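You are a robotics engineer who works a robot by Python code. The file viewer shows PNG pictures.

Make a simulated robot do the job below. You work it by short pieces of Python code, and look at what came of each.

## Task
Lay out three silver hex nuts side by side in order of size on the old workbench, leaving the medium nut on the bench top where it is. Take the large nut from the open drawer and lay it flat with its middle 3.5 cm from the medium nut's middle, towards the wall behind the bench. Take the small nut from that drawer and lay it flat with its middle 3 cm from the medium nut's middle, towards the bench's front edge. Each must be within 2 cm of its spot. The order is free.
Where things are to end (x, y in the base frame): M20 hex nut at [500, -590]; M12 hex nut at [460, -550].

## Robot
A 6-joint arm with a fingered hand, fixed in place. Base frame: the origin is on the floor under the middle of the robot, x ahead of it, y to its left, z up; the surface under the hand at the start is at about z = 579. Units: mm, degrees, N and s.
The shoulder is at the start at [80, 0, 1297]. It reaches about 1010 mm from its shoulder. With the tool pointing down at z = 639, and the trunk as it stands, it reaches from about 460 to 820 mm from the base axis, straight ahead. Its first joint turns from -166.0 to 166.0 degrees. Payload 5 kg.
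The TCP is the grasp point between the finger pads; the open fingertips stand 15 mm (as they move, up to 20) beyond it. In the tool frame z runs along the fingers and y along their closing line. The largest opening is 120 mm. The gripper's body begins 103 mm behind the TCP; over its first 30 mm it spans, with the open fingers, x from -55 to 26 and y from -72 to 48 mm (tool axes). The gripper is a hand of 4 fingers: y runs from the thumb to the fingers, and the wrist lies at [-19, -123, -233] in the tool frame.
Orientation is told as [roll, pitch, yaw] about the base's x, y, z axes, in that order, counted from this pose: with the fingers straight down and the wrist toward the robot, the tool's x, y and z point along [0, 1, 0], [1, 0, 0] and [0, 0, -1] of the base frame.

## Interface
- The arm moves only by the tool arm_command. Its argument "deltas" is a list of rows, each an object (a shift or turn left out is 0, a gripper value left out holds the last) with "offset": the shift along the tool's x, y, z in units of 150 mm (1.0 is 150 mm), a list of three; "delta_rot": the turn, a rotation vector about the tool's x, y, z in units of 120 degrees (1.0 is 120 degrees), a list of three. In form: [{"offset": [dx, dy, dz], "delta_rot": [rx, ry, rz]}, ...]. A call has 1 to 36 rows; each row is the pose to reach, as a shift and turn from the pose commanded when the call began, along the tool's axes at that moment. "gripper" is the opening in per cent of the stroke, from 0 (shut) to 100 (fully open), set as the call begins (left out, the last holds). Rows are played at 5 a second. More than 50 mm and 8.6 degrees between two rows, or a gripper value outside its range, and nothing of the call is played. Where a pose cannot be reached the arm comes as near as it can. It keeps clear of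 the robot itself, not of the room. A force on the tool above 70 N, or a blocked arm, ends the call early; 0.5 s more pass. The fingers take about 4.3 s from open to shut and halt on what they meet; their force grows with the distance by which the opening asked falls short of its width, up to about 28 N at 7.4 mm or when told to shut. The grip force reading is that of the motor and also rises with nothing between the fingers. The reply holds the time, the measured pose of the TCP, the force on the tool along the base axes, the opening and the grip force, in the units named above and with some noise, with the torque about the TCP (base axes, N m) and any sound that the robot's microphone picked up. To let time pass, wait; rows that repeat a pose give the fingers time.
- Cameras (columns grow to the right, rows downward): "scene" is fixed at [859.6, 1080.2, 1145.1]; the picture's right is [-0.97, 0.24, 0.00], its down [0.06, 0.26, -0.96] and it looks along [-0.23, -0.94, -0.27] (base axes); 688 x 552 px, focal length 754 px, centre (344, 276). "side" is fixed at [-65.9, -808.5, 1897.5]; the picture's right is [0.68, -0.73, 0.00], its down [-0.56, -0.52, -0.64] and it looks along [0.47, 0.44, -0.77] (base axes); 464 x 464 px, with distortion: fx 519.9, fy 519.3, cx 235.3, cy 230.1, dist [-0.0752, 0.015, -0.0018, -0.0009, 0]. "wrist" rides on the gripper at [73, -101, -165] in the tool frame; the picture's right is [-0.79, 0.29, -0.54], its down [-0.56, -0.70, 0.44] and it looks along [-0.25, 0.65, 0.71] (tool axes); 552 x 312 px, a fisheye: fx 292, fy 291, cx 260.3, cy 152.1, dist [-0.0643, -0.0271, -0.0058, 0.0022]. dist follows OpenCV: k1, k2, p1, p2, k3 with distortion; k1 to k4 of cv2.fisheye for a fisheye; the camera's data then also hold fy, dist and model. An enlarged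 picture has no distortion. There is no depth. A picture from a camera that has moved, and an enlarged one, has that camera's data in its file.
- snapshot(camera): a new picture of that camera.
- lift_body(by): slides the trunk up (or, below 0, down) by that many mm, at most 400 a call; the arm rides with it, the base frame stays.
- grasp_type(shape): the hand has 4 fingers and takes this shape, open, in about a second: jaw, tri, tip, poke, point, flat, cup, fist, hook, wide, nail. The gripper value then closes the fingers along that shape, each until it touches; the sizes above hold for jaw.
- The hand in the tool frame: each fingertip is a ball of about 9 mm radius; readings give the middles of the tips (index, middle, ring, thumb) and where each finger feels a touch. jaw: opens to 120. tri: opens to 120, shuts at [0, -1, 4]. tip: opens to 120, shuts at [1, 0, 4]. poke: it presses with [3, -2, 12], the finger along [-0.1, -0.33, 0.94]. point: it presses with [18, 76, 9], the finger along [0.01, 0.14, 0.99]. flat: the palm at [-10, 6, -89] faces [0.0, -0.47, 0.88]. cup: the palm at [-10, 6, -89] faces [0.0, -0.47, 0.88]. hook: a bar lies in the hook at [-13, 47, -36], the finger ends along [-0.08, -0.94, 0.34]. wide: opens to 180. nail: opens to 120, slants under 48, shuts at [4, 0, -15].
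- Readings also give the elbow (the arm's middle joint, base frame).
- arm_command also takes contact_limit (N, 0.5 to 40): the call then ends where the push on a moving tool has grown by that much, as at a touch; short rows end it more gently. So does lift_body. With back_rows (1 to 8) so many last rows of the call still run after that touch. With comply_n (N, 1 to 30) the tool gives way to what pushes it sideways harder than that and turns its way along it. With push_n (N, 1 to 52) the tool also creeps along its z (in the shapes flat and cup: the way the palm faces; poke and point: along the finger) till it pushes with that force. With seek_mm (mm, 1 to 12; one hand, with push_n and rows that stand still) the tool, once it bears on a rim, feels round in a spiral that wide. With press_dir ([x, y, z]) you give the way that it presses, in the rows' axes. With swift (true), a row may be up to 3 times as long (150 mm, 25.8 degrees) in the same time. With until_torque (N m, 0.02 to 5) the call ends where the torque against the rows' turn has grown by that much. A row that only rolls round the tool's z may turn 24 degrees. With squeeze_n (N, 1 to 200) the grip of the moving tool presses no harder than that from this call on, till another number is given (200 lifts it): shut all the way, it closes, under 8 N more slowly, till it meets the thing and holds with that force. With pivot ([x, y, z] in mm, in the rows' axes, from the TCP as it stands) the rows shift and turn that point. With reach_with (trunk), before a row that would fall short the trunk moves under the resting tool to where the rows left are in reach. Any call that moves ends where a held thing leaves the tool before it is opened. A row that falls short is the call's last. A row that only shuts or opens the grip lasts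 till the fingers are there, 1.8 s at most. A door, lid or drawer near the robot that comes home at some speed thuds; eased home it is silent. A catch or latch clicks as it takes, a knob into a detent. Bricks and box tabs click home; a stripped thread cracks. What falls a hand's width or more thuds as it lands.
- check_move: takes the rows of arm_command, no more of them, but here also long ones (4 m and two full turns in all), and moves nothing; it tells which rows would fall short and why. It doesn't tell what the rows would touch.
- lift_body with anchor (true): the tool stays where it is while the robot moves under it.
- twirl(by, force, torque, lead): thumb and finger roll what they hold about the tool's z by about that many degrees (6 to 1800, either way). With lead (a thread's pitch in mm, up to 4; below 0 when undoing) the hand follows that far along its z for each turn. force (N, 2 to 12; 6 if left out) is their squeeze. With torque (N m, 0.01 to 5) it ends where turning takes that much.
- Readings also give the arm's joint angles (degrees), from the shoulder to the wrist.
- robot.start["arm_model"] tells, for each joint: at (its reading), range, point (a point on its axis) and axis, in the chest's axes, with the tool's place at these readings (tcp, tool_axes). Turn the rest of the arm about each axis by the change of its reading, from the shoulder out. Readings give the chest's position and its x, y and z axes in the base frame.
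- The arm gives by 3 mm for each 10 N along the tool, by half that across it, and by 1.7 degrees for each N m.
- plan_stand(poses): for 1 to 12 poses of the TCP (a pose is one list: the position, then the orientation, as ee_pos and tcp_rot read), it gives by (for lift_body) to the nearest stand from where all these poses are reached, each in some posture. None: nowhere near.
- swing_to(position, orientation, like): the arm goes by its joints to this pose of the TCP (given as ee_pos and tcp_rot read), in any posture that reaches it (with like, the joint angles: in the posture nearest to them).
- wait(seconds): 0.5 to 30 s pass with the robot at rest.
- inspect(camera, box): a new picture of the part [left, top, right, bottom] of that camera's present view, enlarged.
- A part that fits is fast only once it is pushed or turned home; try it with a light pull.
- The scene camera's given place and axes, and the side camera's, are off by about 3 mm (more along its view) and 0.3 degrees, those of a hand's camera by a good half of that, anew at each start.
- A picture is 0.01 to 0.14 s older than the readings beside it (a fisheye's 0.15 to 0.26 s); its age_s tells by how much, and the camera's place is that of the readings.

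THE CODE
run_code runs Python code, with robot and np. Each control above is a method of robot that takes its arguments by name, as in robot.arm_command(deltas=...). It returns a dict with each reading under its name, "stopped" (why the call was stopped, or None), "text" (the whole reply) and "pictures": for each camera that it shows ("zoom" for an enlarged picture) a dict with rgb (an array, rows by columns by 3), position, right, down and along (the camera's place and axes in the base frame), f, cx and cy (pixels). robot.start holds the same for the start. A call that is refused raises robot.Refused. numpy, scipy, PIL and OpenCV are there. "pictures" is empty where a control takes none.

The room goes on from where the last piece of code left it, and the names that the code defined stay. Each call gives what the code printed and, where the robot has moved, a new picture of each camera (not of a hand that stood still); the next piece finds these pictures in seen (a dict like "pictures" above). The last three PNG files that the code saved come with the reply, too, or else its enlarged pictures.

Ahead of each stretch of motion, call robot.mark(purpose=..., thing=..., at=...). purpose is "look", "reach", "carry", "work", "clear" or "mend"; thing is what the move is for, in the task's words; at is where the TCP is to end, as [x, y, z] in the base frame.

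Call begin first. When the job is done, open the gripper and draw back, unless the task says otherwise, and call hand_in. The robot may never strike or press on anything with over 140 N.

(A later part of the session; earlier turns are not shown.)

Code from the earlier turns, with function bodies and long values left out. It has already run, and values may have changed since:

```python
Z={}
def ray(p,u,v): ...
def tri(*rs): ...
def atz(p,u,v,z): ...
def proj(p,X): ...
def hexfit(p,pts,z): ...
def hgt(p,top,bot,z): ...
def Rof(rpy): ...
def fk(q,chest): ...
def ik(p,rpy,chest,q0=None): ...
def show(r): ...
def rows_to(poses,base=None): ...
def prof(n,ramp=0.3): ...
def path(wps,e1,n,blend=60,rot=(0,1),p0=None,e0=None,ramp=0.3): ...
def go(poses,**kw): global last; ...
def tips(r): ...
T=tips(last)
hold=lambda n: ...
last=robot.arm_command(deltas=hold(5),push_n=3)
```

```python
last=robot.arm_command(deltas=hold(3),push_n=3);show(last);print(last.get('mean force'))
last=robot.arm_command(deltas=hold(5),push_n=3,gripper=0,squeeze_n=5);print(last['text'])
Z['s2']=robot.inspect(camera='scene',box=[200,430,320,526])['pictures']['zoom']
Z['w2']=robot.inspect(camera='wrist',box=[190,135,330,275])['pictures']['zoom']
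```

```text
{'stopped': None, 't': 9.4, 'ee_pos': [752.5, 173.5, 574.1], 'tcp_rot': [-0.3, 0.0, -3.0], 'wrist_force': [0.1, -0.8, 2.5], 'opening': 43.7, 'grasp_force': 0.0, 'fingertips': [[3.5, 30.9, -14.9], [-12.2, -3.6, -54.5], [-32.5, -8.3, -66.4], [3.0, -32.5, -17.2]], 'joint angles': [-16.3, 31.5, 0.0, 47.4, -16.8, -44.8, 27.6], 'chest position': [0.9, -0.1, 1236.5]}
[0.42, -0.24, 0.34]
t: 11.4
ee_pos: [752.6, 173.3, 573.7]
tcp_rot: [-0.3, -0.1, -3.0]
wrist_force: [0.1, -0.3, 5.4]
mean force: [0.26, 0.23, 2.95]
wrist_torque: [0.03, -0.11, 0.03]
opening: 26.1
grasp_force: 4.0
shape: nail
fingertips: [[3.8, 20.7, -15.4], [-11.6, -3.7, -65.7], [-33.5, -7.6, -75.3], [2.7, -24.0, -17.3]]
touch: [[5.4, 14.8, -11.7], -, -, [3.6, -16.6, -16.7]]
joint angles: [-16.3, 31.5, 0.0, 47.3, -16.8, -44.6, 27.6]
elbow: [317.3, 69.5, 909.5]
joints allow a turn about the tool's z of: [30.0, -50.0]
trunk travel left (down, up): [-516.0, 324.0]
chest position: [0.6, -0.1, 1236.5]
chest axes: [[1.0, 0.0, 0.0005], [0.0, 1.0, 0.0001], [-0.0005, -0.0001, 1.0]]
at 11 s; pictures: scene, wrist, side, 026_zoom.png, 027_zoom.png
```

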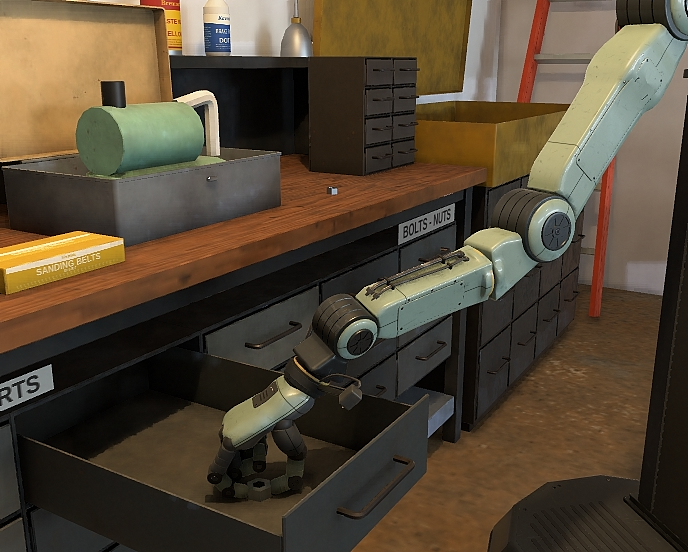

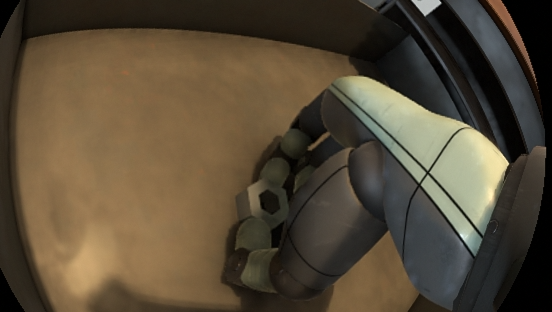

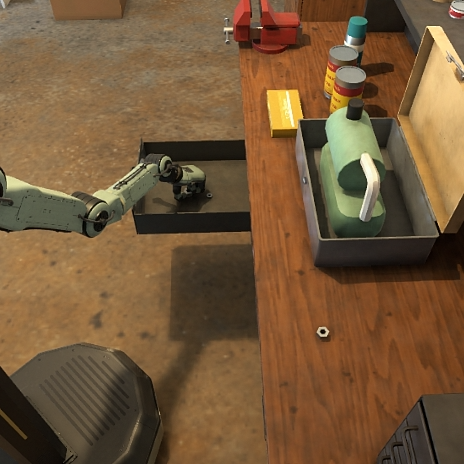

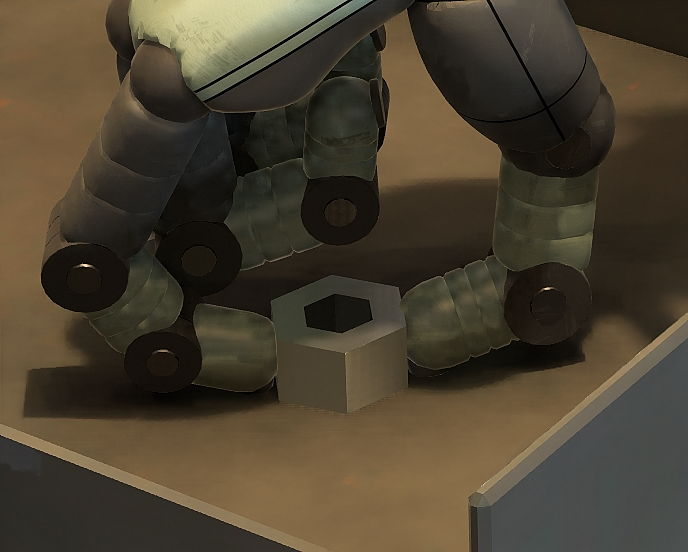

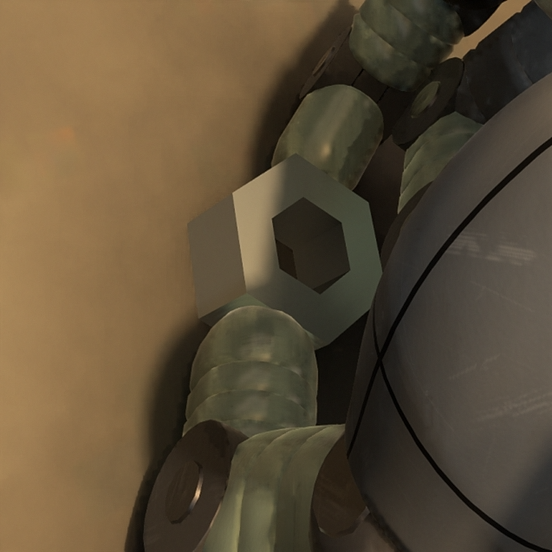

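```python
grasp_big=dict(last)
robot.mark(purpose='carry',thing='large nut (M20 hex nut), to the wall side of the medium nut',at=[506,-596,853])
p=np.array(last['ee_pos']);e=last['tcp_rot']
go([(p+[0,0,8*i],e) for i in range(1,6)])
Z['w3']=robot.inspect(camera='wrist',box=[190,135,330,275])['pictures']['zoom']
Z['s3']=robot.inspect(camera='scene',box=[200,410,320,506])['pictures']['zoom']
U=np.array([1,1,0])/2**.5;Wd=np.array([1,-1,0])/2**.5
uw=lambda u,w,z:U*u+Wd*w+[0,0,z]
boxes={'bench':([-700,596,800],[1500,1400,858]),'toolbox':([125,740,858],[570,1030,972]),'green':([200,790,858],[520,950,1115]),'sand':([610,675,858],[830,775,897]),'cab':([-650,790,858],[-325,1050,1158])}
hand=np.array([[x,y,z] for x in np.linspace(-60,29,4) for y in np.linspace(-80,77,5) for z in (-25,-70,-110,-155)]+[[x,y,-4] for x in(-15,20) for y in (-55,0,55)])
def clear(poses):
    q=last['joint angles'];c=np.array(last['chest position'])
    for p,e in poses:
        q,err=ik(p,e,c,q);J=fk(q,c)[2]
        X=p+hand@Rof(e).T;rad=np.zeros(len(X))
        A=np.array([J[3]+(J[5]-J[3])*t for t in np.linspace(0,1,6)]+[p+Rof(e)@[73,-101,-165]]);X=np.r_[X,A];rad=np.r_[rad,[75]*6,30]
        Y=np.c_[X@U,X@Wd,X[:,2]]
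        d={k:int((np.linalg.norm(np.maximum(0,np.maximum(a-Y,Y-b)),axis=1)-rad).min()) for k,(a,b) in boxes.items()}
        print(p,q,err,d)
ps=path([[740,165,905],uw(20,560,915),[506,-596,915],[506,-596,885]],[0,0,15],36,blend=[160,200,25],rot=(.2,.9),ramp=.15)
clear(ps)
print(robot.check_move(deltas=rows_to(ps))['text'])
```

```text
t: 12.8
ee_pos: [751.1, 172.3, 610.6]
tcp_rot: [-0.4, 0.1, -3.0]
wrist_force: [-1.0, 0.5, 0.4]
wrist_torque: [-0.01, 0.0, -0.01]
opening: 25.5
grasp_force: 5.3
shape: nail
fingertips: [[3.9, 21.2, -13.5], [-12.2, -3.1, -67.4], [-33.5, -7.6, -75.3], [2.7, -24.0, -17.3]]
touch: [[3.9, 15.0, -15.1], -, -, [3.3, -15.8, -16.3]]
joint angles: [-16.4, 29.4, 0.0, 57.6, -14.8, -52.7, 24.6]
elbow: [301.4, 65.7, 900.6]
joints allow a turn about the tool's z of: [50.0, -60.0]
trunk travel left (down, up): [-516.0, 324.0]
chest position: [1.4, 0.1, 1236.4]
chest axes: [[1.0, 0.0, -0.0002], [0.0, 1.0, -0.0001], [0.0002, 0.0001, 1.0]]
[750.9 172.2 615.6] [-16.4  29.    0.   59.1 -14.7 -53.8  24.3] 0.0 {'bench': 94, 'toolbox': 265, 'green': 328, 'sand': 190, 'cab': 779}
[750.4 171.8 630.2] [-16.4  28.5   0.   62.3 -14.2 -56.4  23.5] 0.0 {'bench': 91, 'toolbox': 261, 'green': 324, 'sand': 183, 'cab': 778}
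[749.5 171.2 653.2] [-16.4  28.1   0.   66.9 -13.6 -60.4  22.3] 0.0 {'bench': 90, 'toolbox': 255, 'green': 320, 'sand': 176, 'cab': 777}
[748.4 170.5 682.6] [-16.3  28.    0.   72.  -13.  -65.3  20.9] 0.0 {'bench': 90, 'toolbox': 251, 'green': 316, 'sand': 170, 'cab': 777}
[747.1 169.7 715.9] [-16.3  28.3   0.   77.1 -12.5 -70.6  19.6] 0.0 {'bench': 90, 'toolbox': 250, 'green': 315, 'sand': 169, 'cab': 777}
[745.8 168.7 750.5] [-16.2  29.1   0.   81.6 -12.1 -75.8  18.4] 0.0 {'bench': 90, 'toolbox': 249, 'green': 315, 'sand': 169, 'cab': 778}
[743.  165.5 784.7] [-16.   30.1   0.   85.9 -11.7 -80.9  17. ] 0.0 {'bench': 90, 'toolbox': 247, 'green': 312, 'sand': 169, 'cab': 779}
[737.6 157.8 818. ] [-15.4  30.9   0.   90.5 -11.2 -86.1  15.4] 0.0 {'bench': 88, 'toolbox': 243, 'green': 307, 'sand': 167, 'cab': 777}
[728.7 144.1 848.3] [-14.2  31.4   0.   95.4 -10.5 -91.2  13.4] 0.0 {'bench': 86, 'toolbox': 235, 'green': 298, 'sand': 164, 'cab': 773}
[716.1 124.1 873.4] [-12.4  31.3   0.  100.5  -9.4 -95.9  11. ] 0.0 {'bench': 89, 'toolbox': 226, 'green': 286, 'sand': 159, 'cab': 765}
[700.6  99.1 891.3] [ -9.9  30.6   0.  105.6  -7.7 -99.9   8.2] 0.0 {'bench': 93, 'toolbox': 217, 'green': 272, 'sand': 157, 'cab': 754}
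[683.5  71.1 901.9] [  -6.8   29.4    0.   110.4   -5.5 -103.1    5.3] 0.0 {'bench': 95, 'toolbox': 209, 'green': 260, 'sand': 162, 'cab': 741}
[665.7  41.9 906.8] [  -3.2   27.8    0.   114.6   -2.9 -105.6    2.4] 0.0 {'bench': 93, 'toolbox': 201, 'green': 251, 'sand': 172, 'cab': 726}
[647.9  12.3 907.8] [   0.7   26.1    0.   118.1    0.  -107.3   -0.6] 0.0 {'bench': 90, 'toolbox': 193, 'green': 243, 'sand': 187, 'cab': 710}
[630.  -17.3 908.3] [   5.    24.6    0.   121.1    3.4 -108.9   -3.7] 0.0 {'bench': 86, 'toolbox': 185, 'green': 235, 'sand': 204, 'cab': 689}
[612.1 -46.9 908.9] [   9.6   23.4    0.   123.6    7.  -110.4   -6.9] 0.0 {'bench': 83, 'toolbox': 177, 'green': 227, 'sand': 222, 'cab': 661}
[594.3 -76.5 909.4] [  14.5   22.5    0.   125.5   10.9 -111.9  -10.1] 0.0 {'bench': 80, 'toolbox': 169, 'green': 219, 'sand': 241, 'cab': 627}
[ 576.4 -106.1  910. ] [  19.6   21.8    0.   126.8   15.  -113.3  -13.4] 0.0 {'bench': 79, 'toolbox': 161, 'green': 211, 'sand': 261, 'cab': 592}
[ 558.6 -135.7  910.5] [  24.9   21.5    0.   127.5   19.2 -114.7  -16.7] 0.0 {'bench': 78, 'toolbox': 153, 'green': 203, 'sand': 283, 'cab': 557}
[ 540.7 -165.3  911. ] [  30.3   21.     0.   127.6   23.4 -115.   -20.3] 4.0 {'bench': 76, 'toolbox': 145, 'green': 195, 'sand': 308, 'cab': 522}
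[ 522.9 -194.9  911.6] [  35.7   20.7    0.   127.1   27.5 -115.   -24.1] 9.3 {'bench': 71, 'toolbox': 138, 'green': 188, 'sand': 334, 'cab': 488}
[ 505.2 -224.7  912.1] [  40.9   20.8    0.   126.    31.3 -115.   -27.9] 14.5 {'bench': 68, 'toolbox': 130, 'green': 180, 'sand': 361, 'cab': 454}
[ 488.7 -255.   912.6] [  45.8   21.4    0.   124.1   34.6 -115.   -31.8] 19.3 {'bench': 64, 'toolbox': 120, 'green': 170, 'sand': 389, 'cab': 421}
[ 473.9 -286.3  913.1] [  50.4   22.6    0.   121.3   37.5 -115.   -35.7] 23.3 {'bench': 61, 'toolbox': 109, 'green': 163, 'sand': 416, 'cab': 387}
[ 461.2 -318.4  913.6] [  54.4   24.4    0.   117.6   39.6 -115.   -39.6] 26.1 {'bench': 59, 'toolbox': 96, 'green': 161, 'sand': 443, 'cab': 353}
[ 451.2 -351.5  914. ] [  57.7   26.9    0.   113.    41.2 -115.   -43.4] 27.0 {'bench': 60, 'toolbox': 83, 'green': 162, 'sand': 469, 'cab': 318}
[ 444.8 -385.4  914.4] [  60.4   30.2    0.   107.4   42.  -115.   -47.1] 25.3 {'bench': 60, 'toolbox': 78, 'green': 166, 'sand': 494, 'cab': 281}
[ 443.  -419.9  914.7] [  62.4   34.1    0.   100.7   42.  -115.   -50.7] 19.8 {'bench': 60, 'toolbox': 82, 'green': 172, 'sand': 516, 'cab': 244}
[ 446.9 -454.2  914.9] [  63.5   38.7    0.    93.2   41.4 -115.   -54.1] 9.8 {'bench': 60, 'toolbox': 87, 'green': 177, 'sand': 536, 'cab': 208}
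[ 457.3 -487.1  915. ] [  64.    43.4    0.    85.    40.2 -113.9  -57.3] 0.0 {'bench': 60, 'toolbox': 86, 'green': 175, 'sand': 551, 'cab': 176}
[ 471.4 -518.7  915. ] [  64.1   47.9    0.    75.6   39.  -110.3  -60.8] 0.0 {'bench': 61, 'toolbox': 81, 'green': 170, 'sand': 563, 'cab': 145}
[ 485.  -549.2  915. ] [  64.2   53.     0.    65.2   38.  -106.1  -64.4] 0.0 {'bench': 61, 'toolbox': 89, 'green': 170, 'sand': 575, 'cab': 118}
[ 497.1 -576.1  914.9] [  64.3   58.2    0.    54.    37.1 -101.5  -68.1] 0.0 {'bench': 60, 'toolbox': 99, 'green': 175, 'sand': 586, 'cab': 95}
[ 504.9 -593.5  904.2] [ 64.3  62.    0.   44.2  36.5 -96.7 -71.8] 0.0 {'bench': 50, 'toolbox': 106, 'green': 181, 'sand': 592, 'cab': 82}
[ 506. -596.  890.] [ 64.3  62.2   0.   41.5  36.4 -94.6 -73.3] 0.0 {'bench': 36, 'toolbox': 107, 'green': 182, 'sand': 592, 'cab': 80}
[ 506. -596.  885.] [ 64.3  62.    0.   41.   36.4 -94.1 -73.7] 0.0 {'bench': 31, 'toolbox': 107, 'green': 182, 'sand': 592, 'cab': 80}
would fall short: row 21, 22, 23, 24, 25, 26, 27, 28, 29 (row 21: joint 5 at its end (1 is at the shoulder); short by 35.0 mm and 1.0 degrees; another posture of the arm reaches the last pose; with reach_with the robot looks for a place from which the rows are in reach)
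fingertips at the last pose, as now bent (base frame): [[527.0, -589.0, 897.0], [507.0, -611.0, 950.0], [509.0, -632.0, 958.0], [484.0, -601.0, 900.0]]
at 13 s; pictures: scene, wrist, side, 030_zoom.png, 031_zoom.png
```

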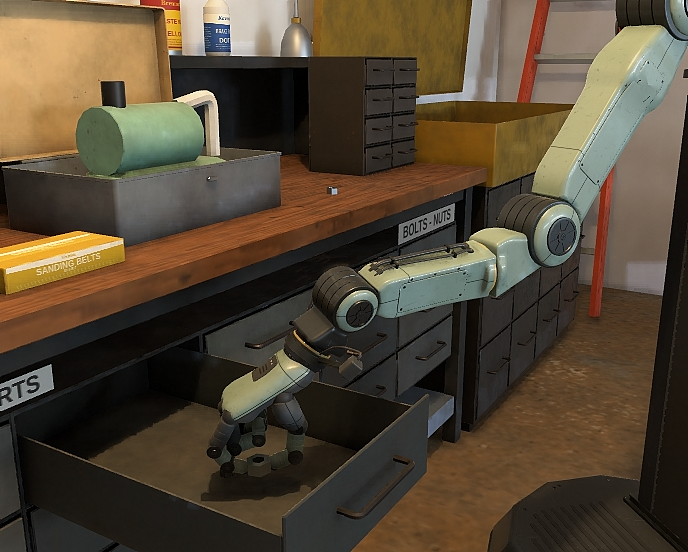

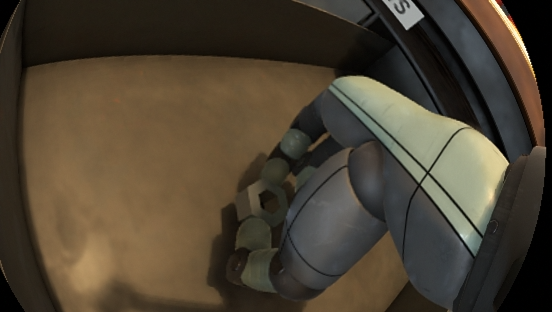

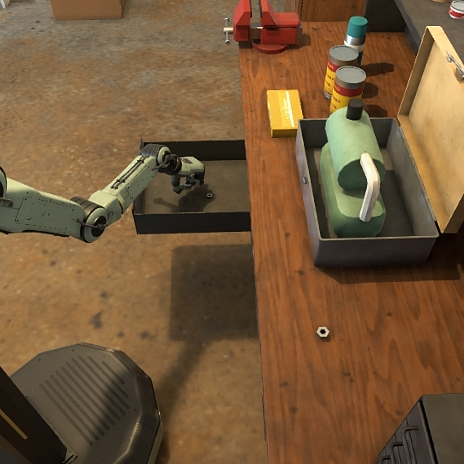

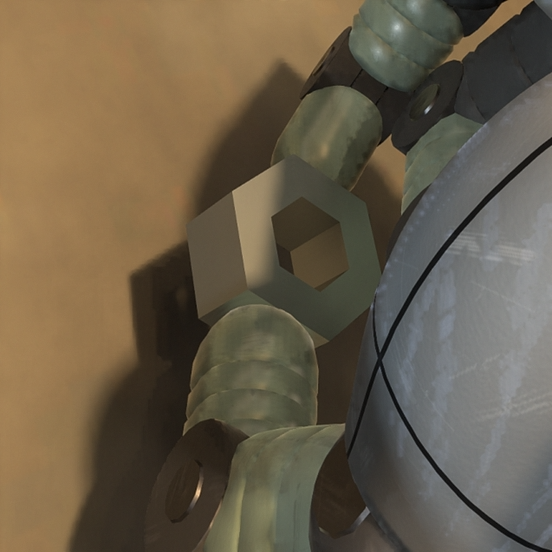

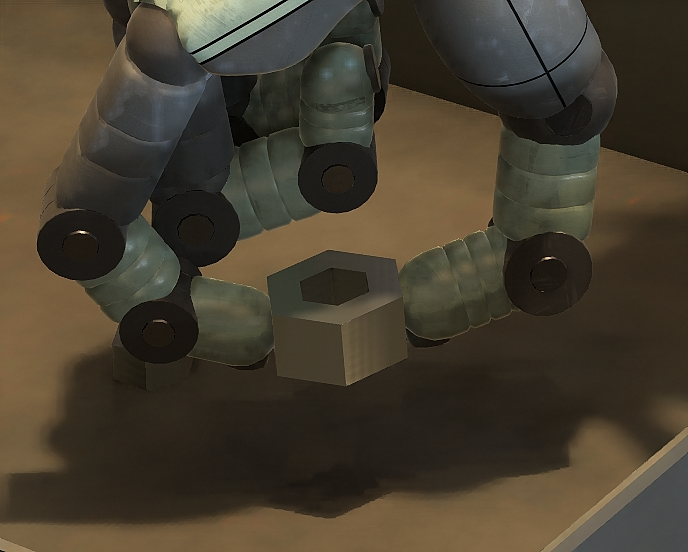

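```python
ps=path([[745,168,895],uw(70,630,897),[506,-595.5,900],[506,-595.5,880]],[0,0,15],36,blend=[160,160,20],rot=(.72,.98),ramp=.15)
clear(ps[6:])
print(robot.check_move(deltas=rows_to(ps))['text'])
```

```text
[746.3 167.  775.7] [-16.   30.2   0.   84.2 -11.8 -79.3  17.4] 0.0 {'bench': 89, 'toolbox': 247, 'green': 313, 'sand': 168, 'cab': 779}
[742.5 159.5 807.3] [-15.4  31.    0.   88.4 -11.3 -84.1  15.8] 0.0 {'bench': 86, 'toolbox': 242, 'green': 307, 'sand': 165, 'cab': 778}
[736.1 146.  836.4] [-14.2  31.5   0.   92.8 -10.5 -88.8  13.9] 0.0 {'bench': 81, 'toolbox': 233, 'green': 296, 'sand': 160, 'cab': 773}
[727.  126.3 860.7] [-12.4  31.6   0.   97.4  -9.5 -93.1  11.7] 0.0 {'bench': 79, 'toolbox': 221, 'green': 282, 'sand': 152, 'cab': 766}
[715.7 101.3 878.4] [-10.   31.2   0.  101.8  -8.1 -96.8   9.2] 0.0 {'bench': 78, 'toolbox': 208, 'green': 266, 'sand': 145, 'cab': 755}
[703.1  73.2 889.2] [ -7.1  30.3   0.  105.8  -6.4 -99.6   6.8] 0.0 {'bench': 77, 'toolbox': 197, 'green': 249, 'sand': 143, 'cab': 742}
[689.9  43.7 894.3] [  -3.8   29.1    0.   109.3   -4.5 -101.6    4.3] 0.0 {'bench': 74, 'toolbox': 185, 'green': 235, 'sand': 148, 'cab': 729}
[676.6  13.8 895.5] [  -0.3   27.7    0.   112.2   -2.4 -103.     1.9] 0.0 {'bench': 69, 'toolbox': 174, 'green': 224, 'sand': 160, 'cab': 714}
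[663.4 -16.2 895.7] [   3.4   26.4    0.   114.6   -0.1 -104.1   -0.6] 0.0 {'bench': 65, 'toolbox': 162, 'green': 212, 'sand': 171, 'cab': 697}
[650.1 -46.1 895.8] [   7.3   25.4    0.   116.6    2.4 -105.1   -3.1] 0.0 {'bench': 63, 'toolbox': 150, 'green': 200, 'sand': 183, 'cab': 675}
[636.8 -76.  895.9] [  11.4   24.5    0.   118.2    4.9 -106.    -5.6] 0.0 {'bench': 58, 'toolbox': 138, 'green': 188, 'sand': 194, 'cab': 648}
[ 623.5 -106.   896. ] [  15.6   24.     0.   119.3    7.6 -106.8   -8.2] 0.0 {'bench': 51, 'toolbox': 126, 'green': 176, 'sand': 210, 'cab': 617}
[ 610.3 -135.9  896.1] [  20.    23.6    0.   119.9   10.3 -107.5  -10.8] 0.0 {'bench': 45, 'toolbox': 115, 'green': 165, 'sand': 230, 'cab': 585}
[ 597.  -165.9  896.2] [  24.3   23.5    0.   120.1   12.9 -108.2  -13.4] 0.0 {'bench': 42, 'toolbox': 103, 'green': 153, 'sand': 252, 'cab': 553}
[ 583.7 -195.8  896.3] [  28.7   23.7    0.   119.9   15.6 -108.7  -16.1] 0.0 {'bench': 42, 'toolbox': 91, 'green': 141, 'sand': 277, 'cab': 520}
[ 570.4 -225.7  896.4] [  32.9   24.1    0.   119.1   18.2 -109.1  -18.8] 0.0 {'bench': 42, 'toolbox': 79, 'green': 129, 'sand': 303, 'cab': 488}
[ 557.2 -255.7  896.5] [  37.1   24.8    0.   117.9   20.6 -109.5  -21.5] 0.0 {'bench': 42, 'toolbox': 67, 'green': 117, 'sand': 330, 'cab': 456}
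[ 544.6 -285.9  896.6] [  41.2   25.7    0.   116.2   22.9 -109.6  -24.3] 0.0 {'bench': 42, 'toolbox': 55, 'green': 105, 'sand': 358, 'cab': 424}
[ 533.  -316.6  896.8] [  45.    27.     0.   113.8   24.9 -109.6  -27. ] 0.0 {'bench': 42, 'toolbox': 41, 'green': 100, 'sand': 386, 'cab': 392}
[ 522.7 -347.6  897. ] [  48.6   28.7    0.   110.5   27.1 -109.4  -30.3] 0.0 {'bench': 42, 'toolbox': 27, 'green': 102, 'sand': 413, 'cab': 358}
[ 513.9 -379.2  897.2] [  52.    31.1    0.   106.1   29.6 -109.2  -34.6] 0.0 {'bench': 43, 'toolbox': 21, 'green': 109, 'sand': 440, 'cab': 322}
[ 506.9 -411.2  897.5] [  55.    34.     0.   100.4   32.1 -108.9  -39.7] 0.0 {'bench': 43, 'toolbox': 26, 'green': 116, 'sand': 466, 'cab': 283}
[ 502.1 -443.5  897.8] [  57.6   37.5    0.    93.5   34.2 -108.4  -45.2] 0.0 {'bench': 43, 'toolbox': 32, 'green': 122, 'sand': 491, 'cab': 244}
[ 500.1 -476.2  898.2] [  59.7   41.6    0.    85.3   35.7 -107.5  -51.2] 0.0 {'bench': 44, 'toolbox': 39, 'green': 129, 'sand': 514, 'cab': 205}
[ 501.2 -508.9  898.7] [  61.2   46.4    0.    75.8   36.6 -105.8  -57.2] 0.0 {'bench': 44, 'toolbox': 50, 'green': 137, 'sand': 535, 'cab': 167}
[ 503.  -540.5  899.2] [  62.5   51.5    0.    65.4   36.9 -103.4  -62.9] 0.0 {'bench': 45, 'toolbox': 70, 'green': 150, 'sand': 556, 'cab': 133}
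[ 504.5 -568.3  899.6] [  63.4   56.5    0.    54.9   36.8 -100.2  -67.8] 0.0 {'bench': 45, 'toolbox': 89, 'green': 164, 'sand': 574, 'cab': 105}
[ 505.7 -589.5  896.6] [ 64.1  60.8   0.   45.4  36.5 -96.5 -71.6] 0.0 {'bench': 42, 'toolbox': 103, 'green': 178, 'sand': 588, 'cab': 86}
[ 506.  -595.5  884.7] [ 64.3  61.9   0.   41.2  36.4 -94.1 -73.7] 0.0 {'bench': 30, 'toolbox': 107, 'green': 182, 'sand': 592, 'cab': 80}
[ 506.  -595.5  880. ] [ 64.3  61.7   0.   40.7  36.3 -93.6 -74. ] 0.0 {'bench': 26, 'toolbox': 107, 'green': 182, 'sand': 592, 'cab': 80}
every row is in reach
fingertips at the last pose, as now bent (base frame): [[527.0, -588.0, 892.0], [507.0, -610.0, 945.0], [509.0, -631.0, 953.0], [484.0, -601.0, 895.0]]
at 13 s; pictures: scene, wrist, side
```

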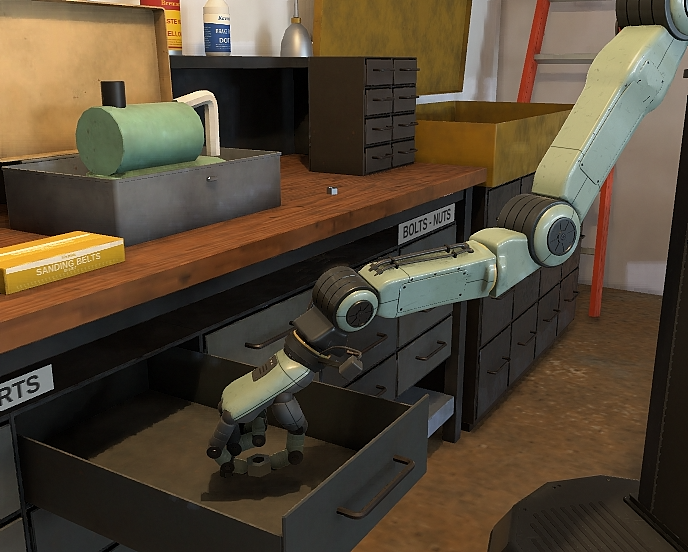

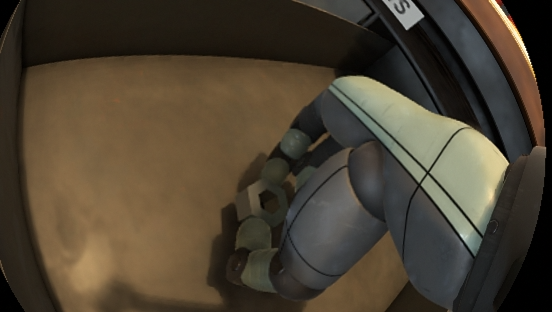

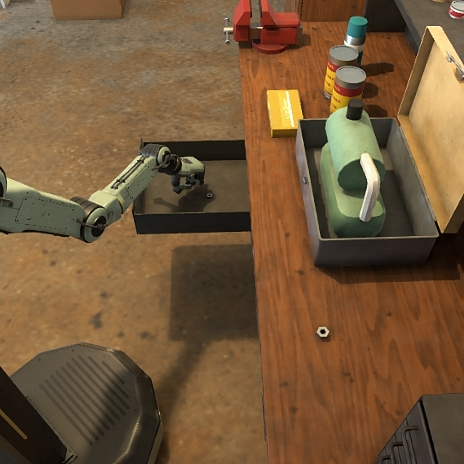

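```python
ps=path([[745,168,895],uw(50,615,897),[506,-595.5,900],[506,-595.5,880]],[0,0,15],36,blend=[160,160,20],rot=(.74,.98),ramp=.15)
clear(ps[22:31])
t=robot.check_move(deltas=rows_to(ps))['text'];print(t)
if t.startswith('every row'):
    go(ps)
    Z['w4']=robot.inspect(camera='wrist',box=[130,130,310,310])['pictures']['zoom']
    Z['s4']=robot.inspect(camera='scene',box=[280,140,370,212])['pictures']['zoom']
    Z['d4']=robot.inspect(camera='side',box=[295,285,385,375])['pictures']['zoom']
```

```text
[ 540.3 -254.7  896.5] [  38.4   23.3    0.   120.5   21.5 -110.8  -21.8] 0.0 {'bench': 42, 'toolbox': 80, 'green': 130, 'sand': 343, 'cab': 454}
[ 526.5 -284.7  896.6] [  42.6   24.3    0.   118.9   23.9 -111.1  -24.6] 0.0 {'bench': 42, 'toolbox': 69, 'green': 121, 'sand': 372, 'cab': 422}
[ 514.  -315.3  896.8] [  46.6   25.6    0.   116.5   26.1 -111.1  -27.4] 0.0 {'bench': 42, 'toolbox': 56, 'green': 118, 'sand': 400, 'cab': 390}
[ 503.2 -346.5  896.9] [  50.2   27.2    0.   113.4   27.9 -110.9  -30.3] 0.0 {'bench': 42, 'toolbox': 42, 'green': 122, 'sand': 428, 'cab': 358}
[ 494.4 -378.4  897.2] [  53.6   29.5    0.   109.    30.1 -110.6  -34.2] 0.0 {'bench': 42, 'toolbox': 42, 'green': 129, 'sand': 455, 'cab': 322}
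[ 488.  -410.8  897.5] [  56.6   32.5    0.   103.3   32.5 -110.2  -39. ] 0.0 {'bench': 43, 'toolbox': 46, 'green': 135, 'sand': 480, 'cab': 284}
[ 484.7 -443.7  897.8] [  59.    36.2    0.    96.1   34.6 -109.6  -44.7] 0.0 {'bench': 43, 'toolbox': 50, 'green': 139, 'sand': 504, 'cab': 244}
[ 485.4 -476.7  898.2] [  60.9   40.5    0.    87.5   36.1 -108.5  -50.7] 0.0 {'bench': 44, 'toolbox': 53, 'green': 143, 'sand': 525, 'cab': 204}
[ 490.3 -509.3  898.7] [  62.1   45.5    0.    77.5   36.8 -106.7  -56.9] 0.0 {'bench': 44, 'toolbox': 60, 'green': 147, 'sand': 544, 'cab': 166}
every row is in reach
fingertips at the last pose, as now bent (base frame): [[527.0, -588.0, 892.0], [507.0, -610.0, 945.0], [509.0, -631.0, 953.0], [484.0, -601.0, 895.0]]
t: 13.8
ee_pos: [750.7, 170.4, 668.2]
tcp_rot: [-0.2, 0.1, -2.9]
wrist_force: [0.0, -0.3, 0.5]
wrist_torque: [0.01, -0.02, 0.04]
opening: 15.3
grasp_force: 0.0
shape: nail
fingertips: [[5.1, 14.1, -15.3], [-12.0, -5.5, -55.9], [-32.9, -8.8, -66.2], [3.3, -17.9, -16.2]]
joint angles: [-16.2, 28.3, 0.0, 68.9, -13.2, -62.5, 21.6]
elbow: [295.8, 64.2, 897.8]
joints allow a turn about the tool's z of: [60.0, -80.0]
trunk travel left (down, up): [-516.0, 324.0]
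chest position: [1.2, 0.0, 1236.4]
chest axes: [[1.0, 0.0, 0.0], [0.0, 1.0, 0.0], [0.0, 0.0, 1.0]]
stopped in row 4: the held thing left the tool; the commanded pose is now the measured one
at 14 s; pictures: scene, wrist, side, 038_zoom.png, 039_zoom.png, 040_zoom.png
```

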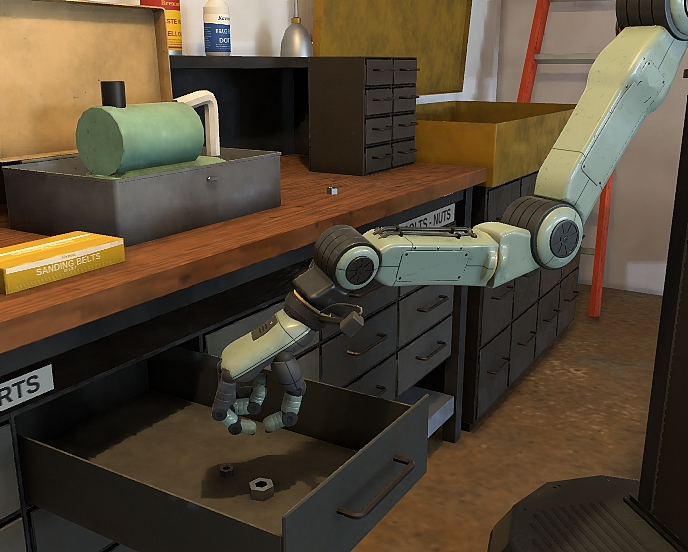

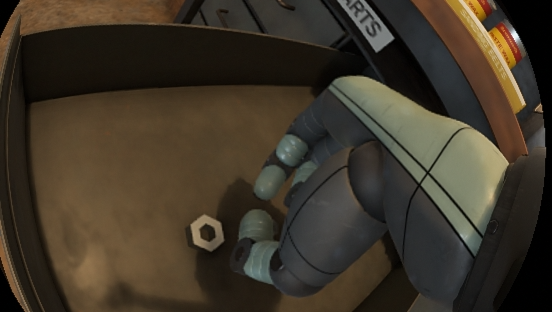

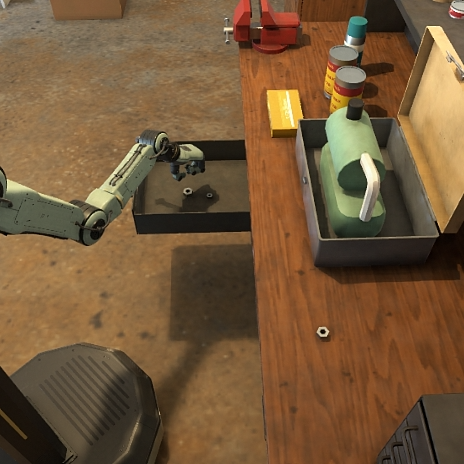

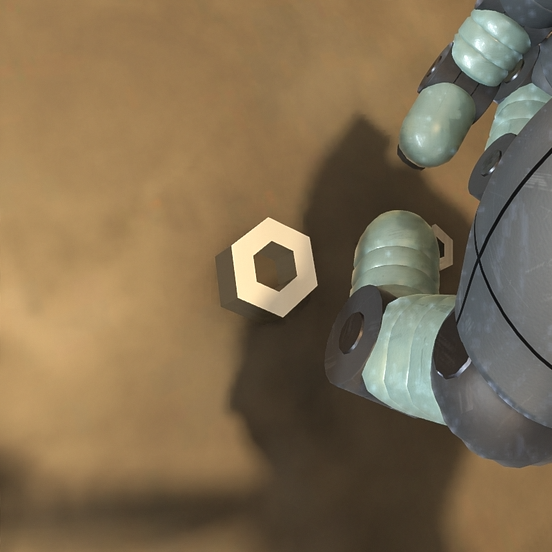

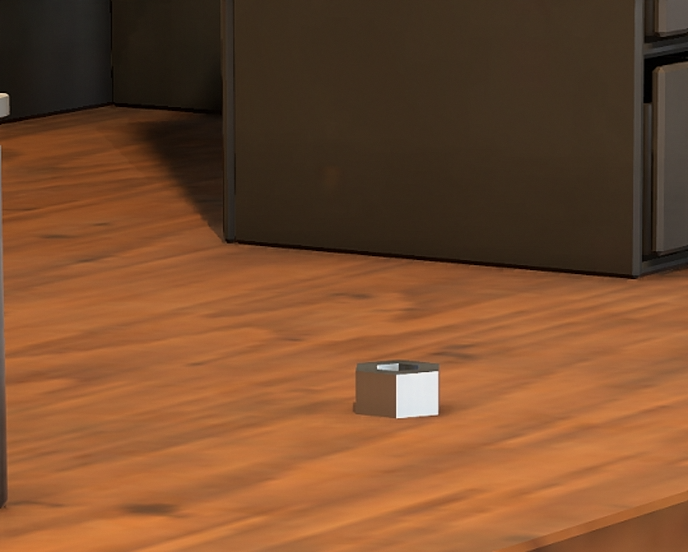

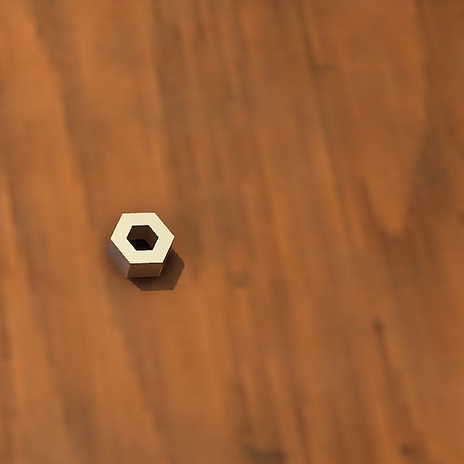

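```python
hexfit(Z['w4'],[(268,217),(310,238),(318,285),(282,318),(237,299),(231,246)],595)
Z['d5']=robot.inspect(camera='side',box=[170,165,226,221])['pictures']['zoom']
Z['s5']=robot.inspect(camera='scene',box=[190,400,330,512])['pictures']['zoom']
```

```text
centre [748.1 176.3 595. ] AF 30.9 r [17.9 17.8 17.8 17.7 18.  17.7] vertex angle -27.6
at 14 s; pictures: 042_zoom.png, 043_zoom.png
```

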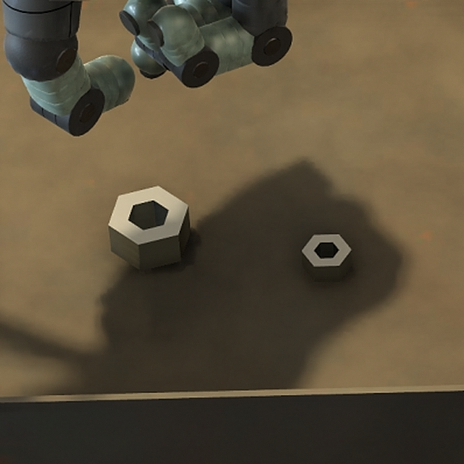

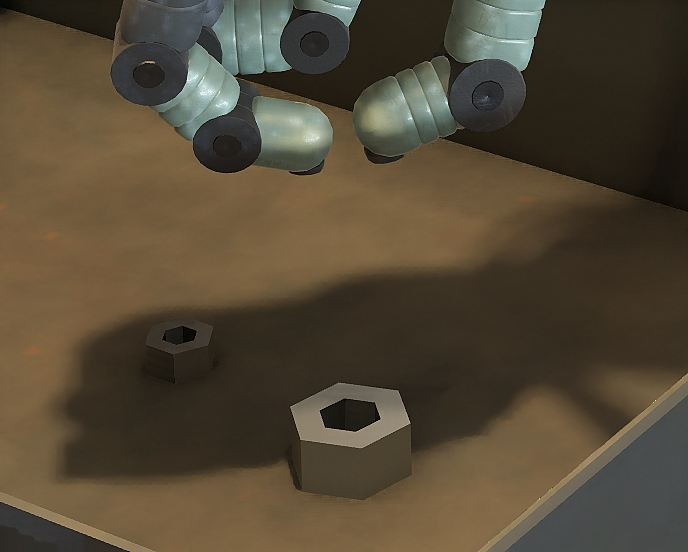

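```python
hexfit(Z['d5'],[(158,185),(189,205),(179,235),(139,244),(108,224),(118,195)],595)
robot.mark(purpose='mend',thing='large nut (M20 hex nut), slipped back into the drawer',at=[747.6,175,593])
last=robot.grasp_type(shape='tip');show(last)
go(path([[748,174.5,615]],[0,0,2.4],10),gripper=37,squeeze_n=12)
Z['s5']=robot.inspect(camera='scene',box=[190,400,330,512])['pictures']['zoom']
Z['w5']=robot.inspect(camera='wrist',box=[170,135,310,275])['pictures']['zoom']
print(tips(last))
```

```text
centre [748.  174.2 595. ] AF 30.7 r [17.7 17.7 18.  17.4 17.6 17.8] vertex angle -27.8
{'stopped': None, 't': 15.2, 'ee_pos': [750.6, 170.5, 667.8], 'tcp_rot': [-0.2, 0.2, -2.9], 'wrist_force': [-1.0, 0.3, -1.1], 'opening': 111.8, 'grasp_force': 0.1, 'fingertips': [[0.3, 64.6, 4.6], [-11.7, -3.5, -56.0], [-32.3, -7.1, -64.7], [0.4, -67.5, 3.3]], 'joint angles': [-16.2, 28.3, 0.0, 68.8, -13.2, -62.6, 21.6], 'chest position': [1.3, 0.1, 1236.4]}
t: 17.5
ee_pos: [745.6, 174.2, 614.3]
tcp_rot: [-0.3, -0.1, 2.4]
wrist_force: [0.1, 0.0, -0.1]
wrist_torque: [-0.01, 0.03, 0.04]
opening: 43.7
grasp_force: 0.2
shape: tip
fingertips: [[0.0, 30.8, 5.1], [-10.8, -3.7, -55.9], [-33.2, -7.9, -65.9], [-0.4, -31.8, 3.6]]
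joint angles: [-15.6, 28.1, 0.0, 60.2, -10.3, -52.6, 16.8]
elbow: [298.1, 59.2, 897.7]
joints allow a turn about the tool's z of: [60.0, -60.0]
trunk travel left (down, up): [-516.0, 324.0]
chest position: [1.2, 0.1, 1236.4]
chest axes: [[1.0, 0.0, 0.0], [0.0, 1.0, -0.0001], [0.0, 0.0001, 1.0]]
[[776.4 175.5 609.3]
 [713.9 172.5 610.6]]
at 18 s; pictures: scene, wrist, side, 046_zoom.png, 047_zoom.png
```

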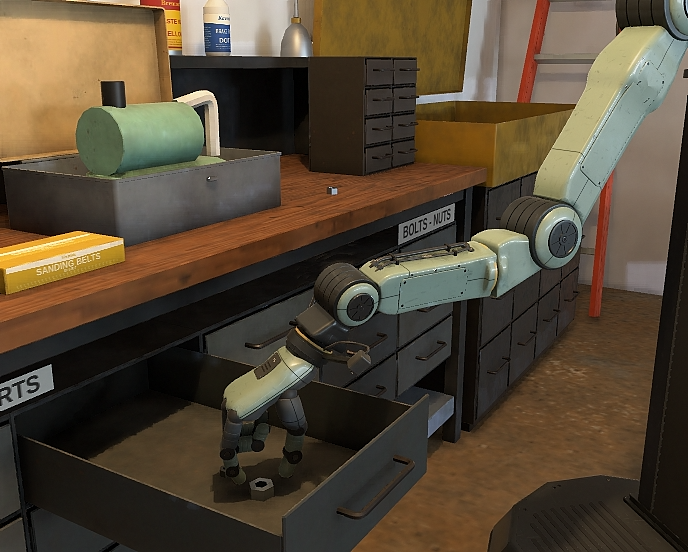

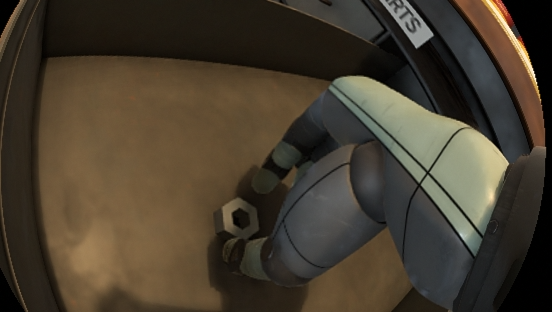

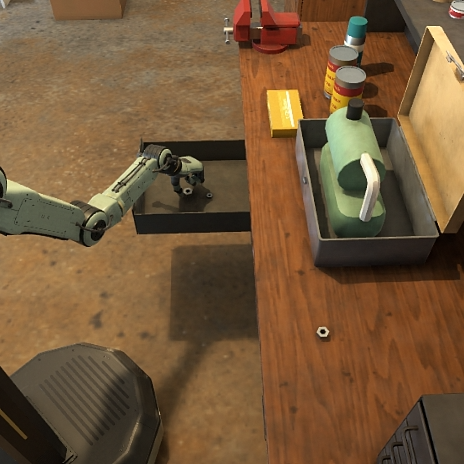

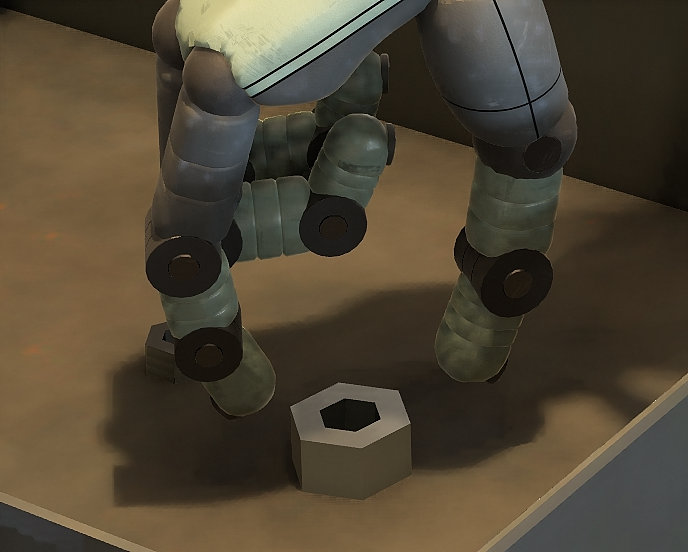

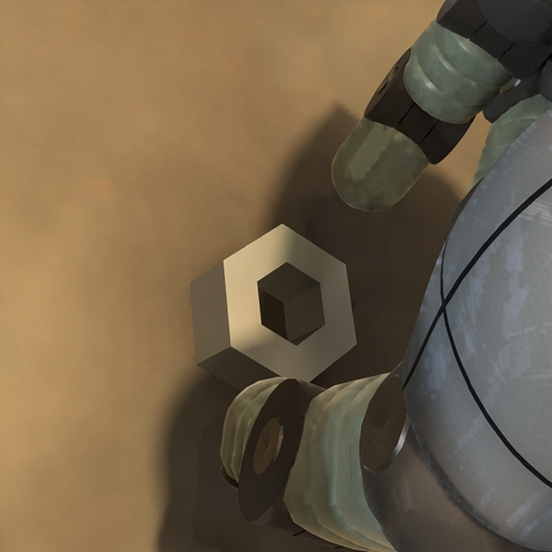

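```python
print(atz(Z['w5'],290,304,595))
b=(np.array([747.3,174.4,614.8]),[0,0,2.4])
last=robot.arm_command(deltas=rows_to(path([[748.2,175.3,591.5]],[0,0,2.4],6,p0=b[0],e0=b[1]),base=b),contact_limit=3);show(last)
last=robot.arm_command(deltas=hold(5),gripper=0,squeeze_n=12);print(last['text'])
Z['s6']=robot.inspect(camera='scene',box=[200,430,320,526])['pictures']['zoom']
Z['w6']=robot.inspect(camera='wrist',box=[190,135,330,275])['pictures']['zoom']
```

```text
[746.4 174.9 595. ]
{'stopped': "stopped in row 6: the force on the tool changed by as much as was asked; the commanded pose now lies on the row's line, as far along as the tool got", 't': 19.4, 'ee_pos': [749.1, 176.3, 594.4], 'tcp_rot': [-0.3, -0.2, 2.4], 'wrist_force': [-0.6, -0.4, 0.9], 'opening': 44.1, 'grasp_force': 0.0, 'fingertips': [[0.0, 30.8, 5.1], [-10.8, -3.7, -55.9], [-33.2, -7.9, -65.9], [-0.2, -33.3, 3.7]], 'joint angles': [-15.6, 29.3, 0.0, 54.9, -11.0, -48.4, 17.8], 'chest position': [1.0, 0.0, 1236.4]}
t: 21.9
ee_pos: [749.1, 176.3, 594.3]
tcp_rot: [-0.3, -0.1, 2.4]
wrist_force: [-0.3, 0.3, -0.1]
mean force: [-0.17, -0.05, 0.84]
wrist_torque: [-0.02, 0.03, -0.01]
opening: 28.2
grasp_force: 11.9
shape: tip
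fingertips: [[1.0, 21.7, 4.4], [-10.5, -3.1, -69.5], [-33.0, -5.9, -77.0], [-0.7, -22.1, 3.1]]
touch: [[1.3, 16.7, 4.9], -, -, [-0.2, -14.8, 4.2]]
joint angles: [-15.6, 29.3, 0.0, 54.9, -11.0, -48.4, 17.8]
elbow: [301.5, 61.2, 903.8]
joints allow a turn about the tool's z of: [50.0, -60.0]
trunk travel left (down, up): [-516.0, 324.0]
chest position: [1.2, 0.1, 1236.4]
chest axes: [[1.0, 0.0, 0.0], [0.0, 1.0, 0.0], [0.0, 0.0, 1.0]]
at 22 s; pictures: scene, wrist, side, 051_zoom.png, 052_zoom.png
```

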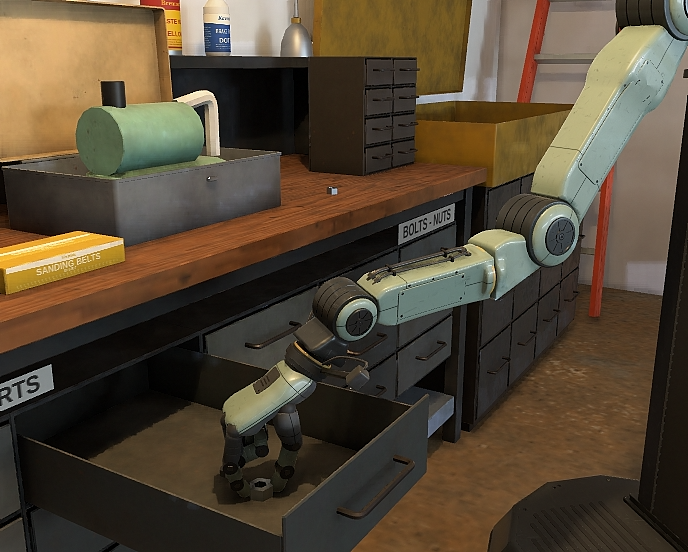

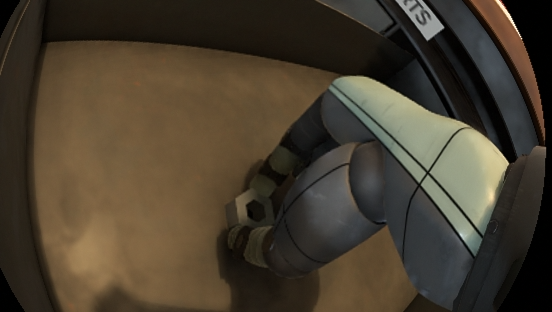

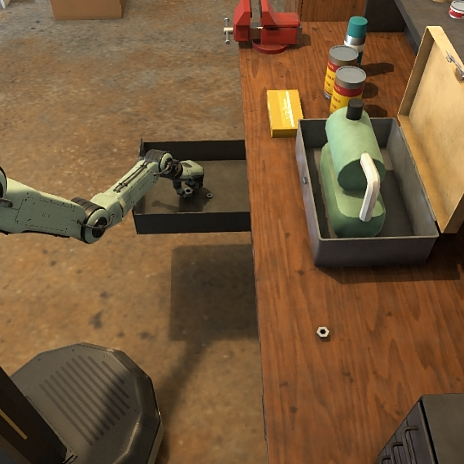

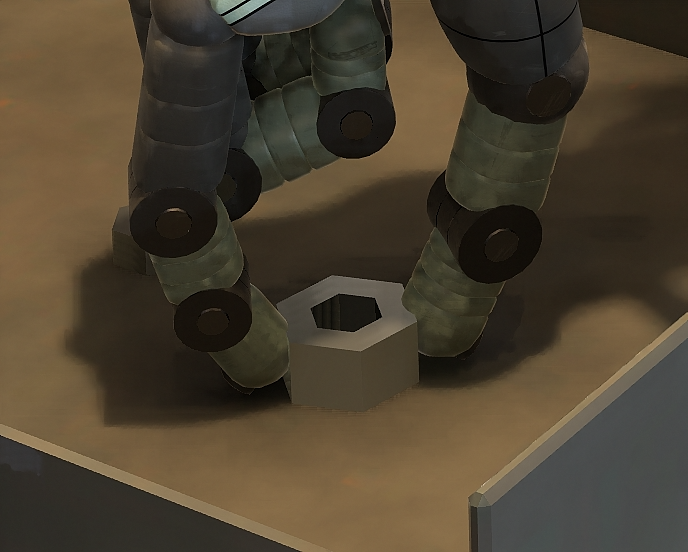

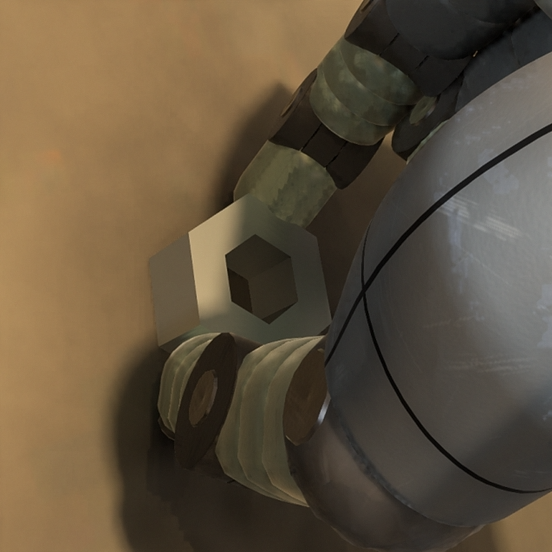

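```python
grasp_big=dict(last)
nutw=atz(Z['w6'],261.5,279,595);print(nutw,Rof(last['tcp_rot']).T@(nutw-last['ee_pos']))
robot.mark(purpose='carry',thing='large nut (M20 hex nut), to the wall side of the medium nut',at=[504.5,-592,873])
p=np.array(last['ee_pos']);e=last['tcp_rot']
go([(p+[0,0,z],e) for z in (3,8,15,23,31,39,47,55,63,70)])
Z['w7']=robot.inspect(camera='wrist',box=[190,135,330,275])['pictures']['zoom']
Z['s7']=robot.inspect(camera='scene',box=[200,390,320,486])['pictures']['zoom']
```

```text
[751.3 176.2 595. ] [-0.2  2.1 -0.7]
t: 24.3
ee_pos: [747.6, 174.9, 664.4]
tcp_rot: [-0.3, -0.2, 2.4]
wrist_force: [0.0, -0.1, -0.1]
wrist_torque: [-0.01, 0.0, 0.0]
opening: 28.2
grasp_force: 12.1
shape: tip
fingertips: [[1.0, 21.7, 4.4], [-10.5, -2.0, -69.6], [-33.4, -4.3, -77.9], [0.7, -20.9, 3.1]]
touch: [[0.8, 16.3, 4.0], -, -, [0.3, -14.1, 2.1]]
joint angles: [-15.6, 27.8, 0.0, 69.2, -9.4, -61.1, 15.1]
elbow: [295.3, 59.9, 894.6]
joints allow a turn about the tool's z of: [70.0, -70.0]
trunk travel left (down, up): [-516.0, 324.0]
chest position: [1.3, 0.1, 1236.4]
chest axes: [[1.0, 0.0, -0.0001], [0.0, 1.0, -0.0001], [0.0001, 0.0001, 1.0]]
at 24 s; pictures: scene, wrist, side, 055_zoom.png, 056_zoom.png
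```

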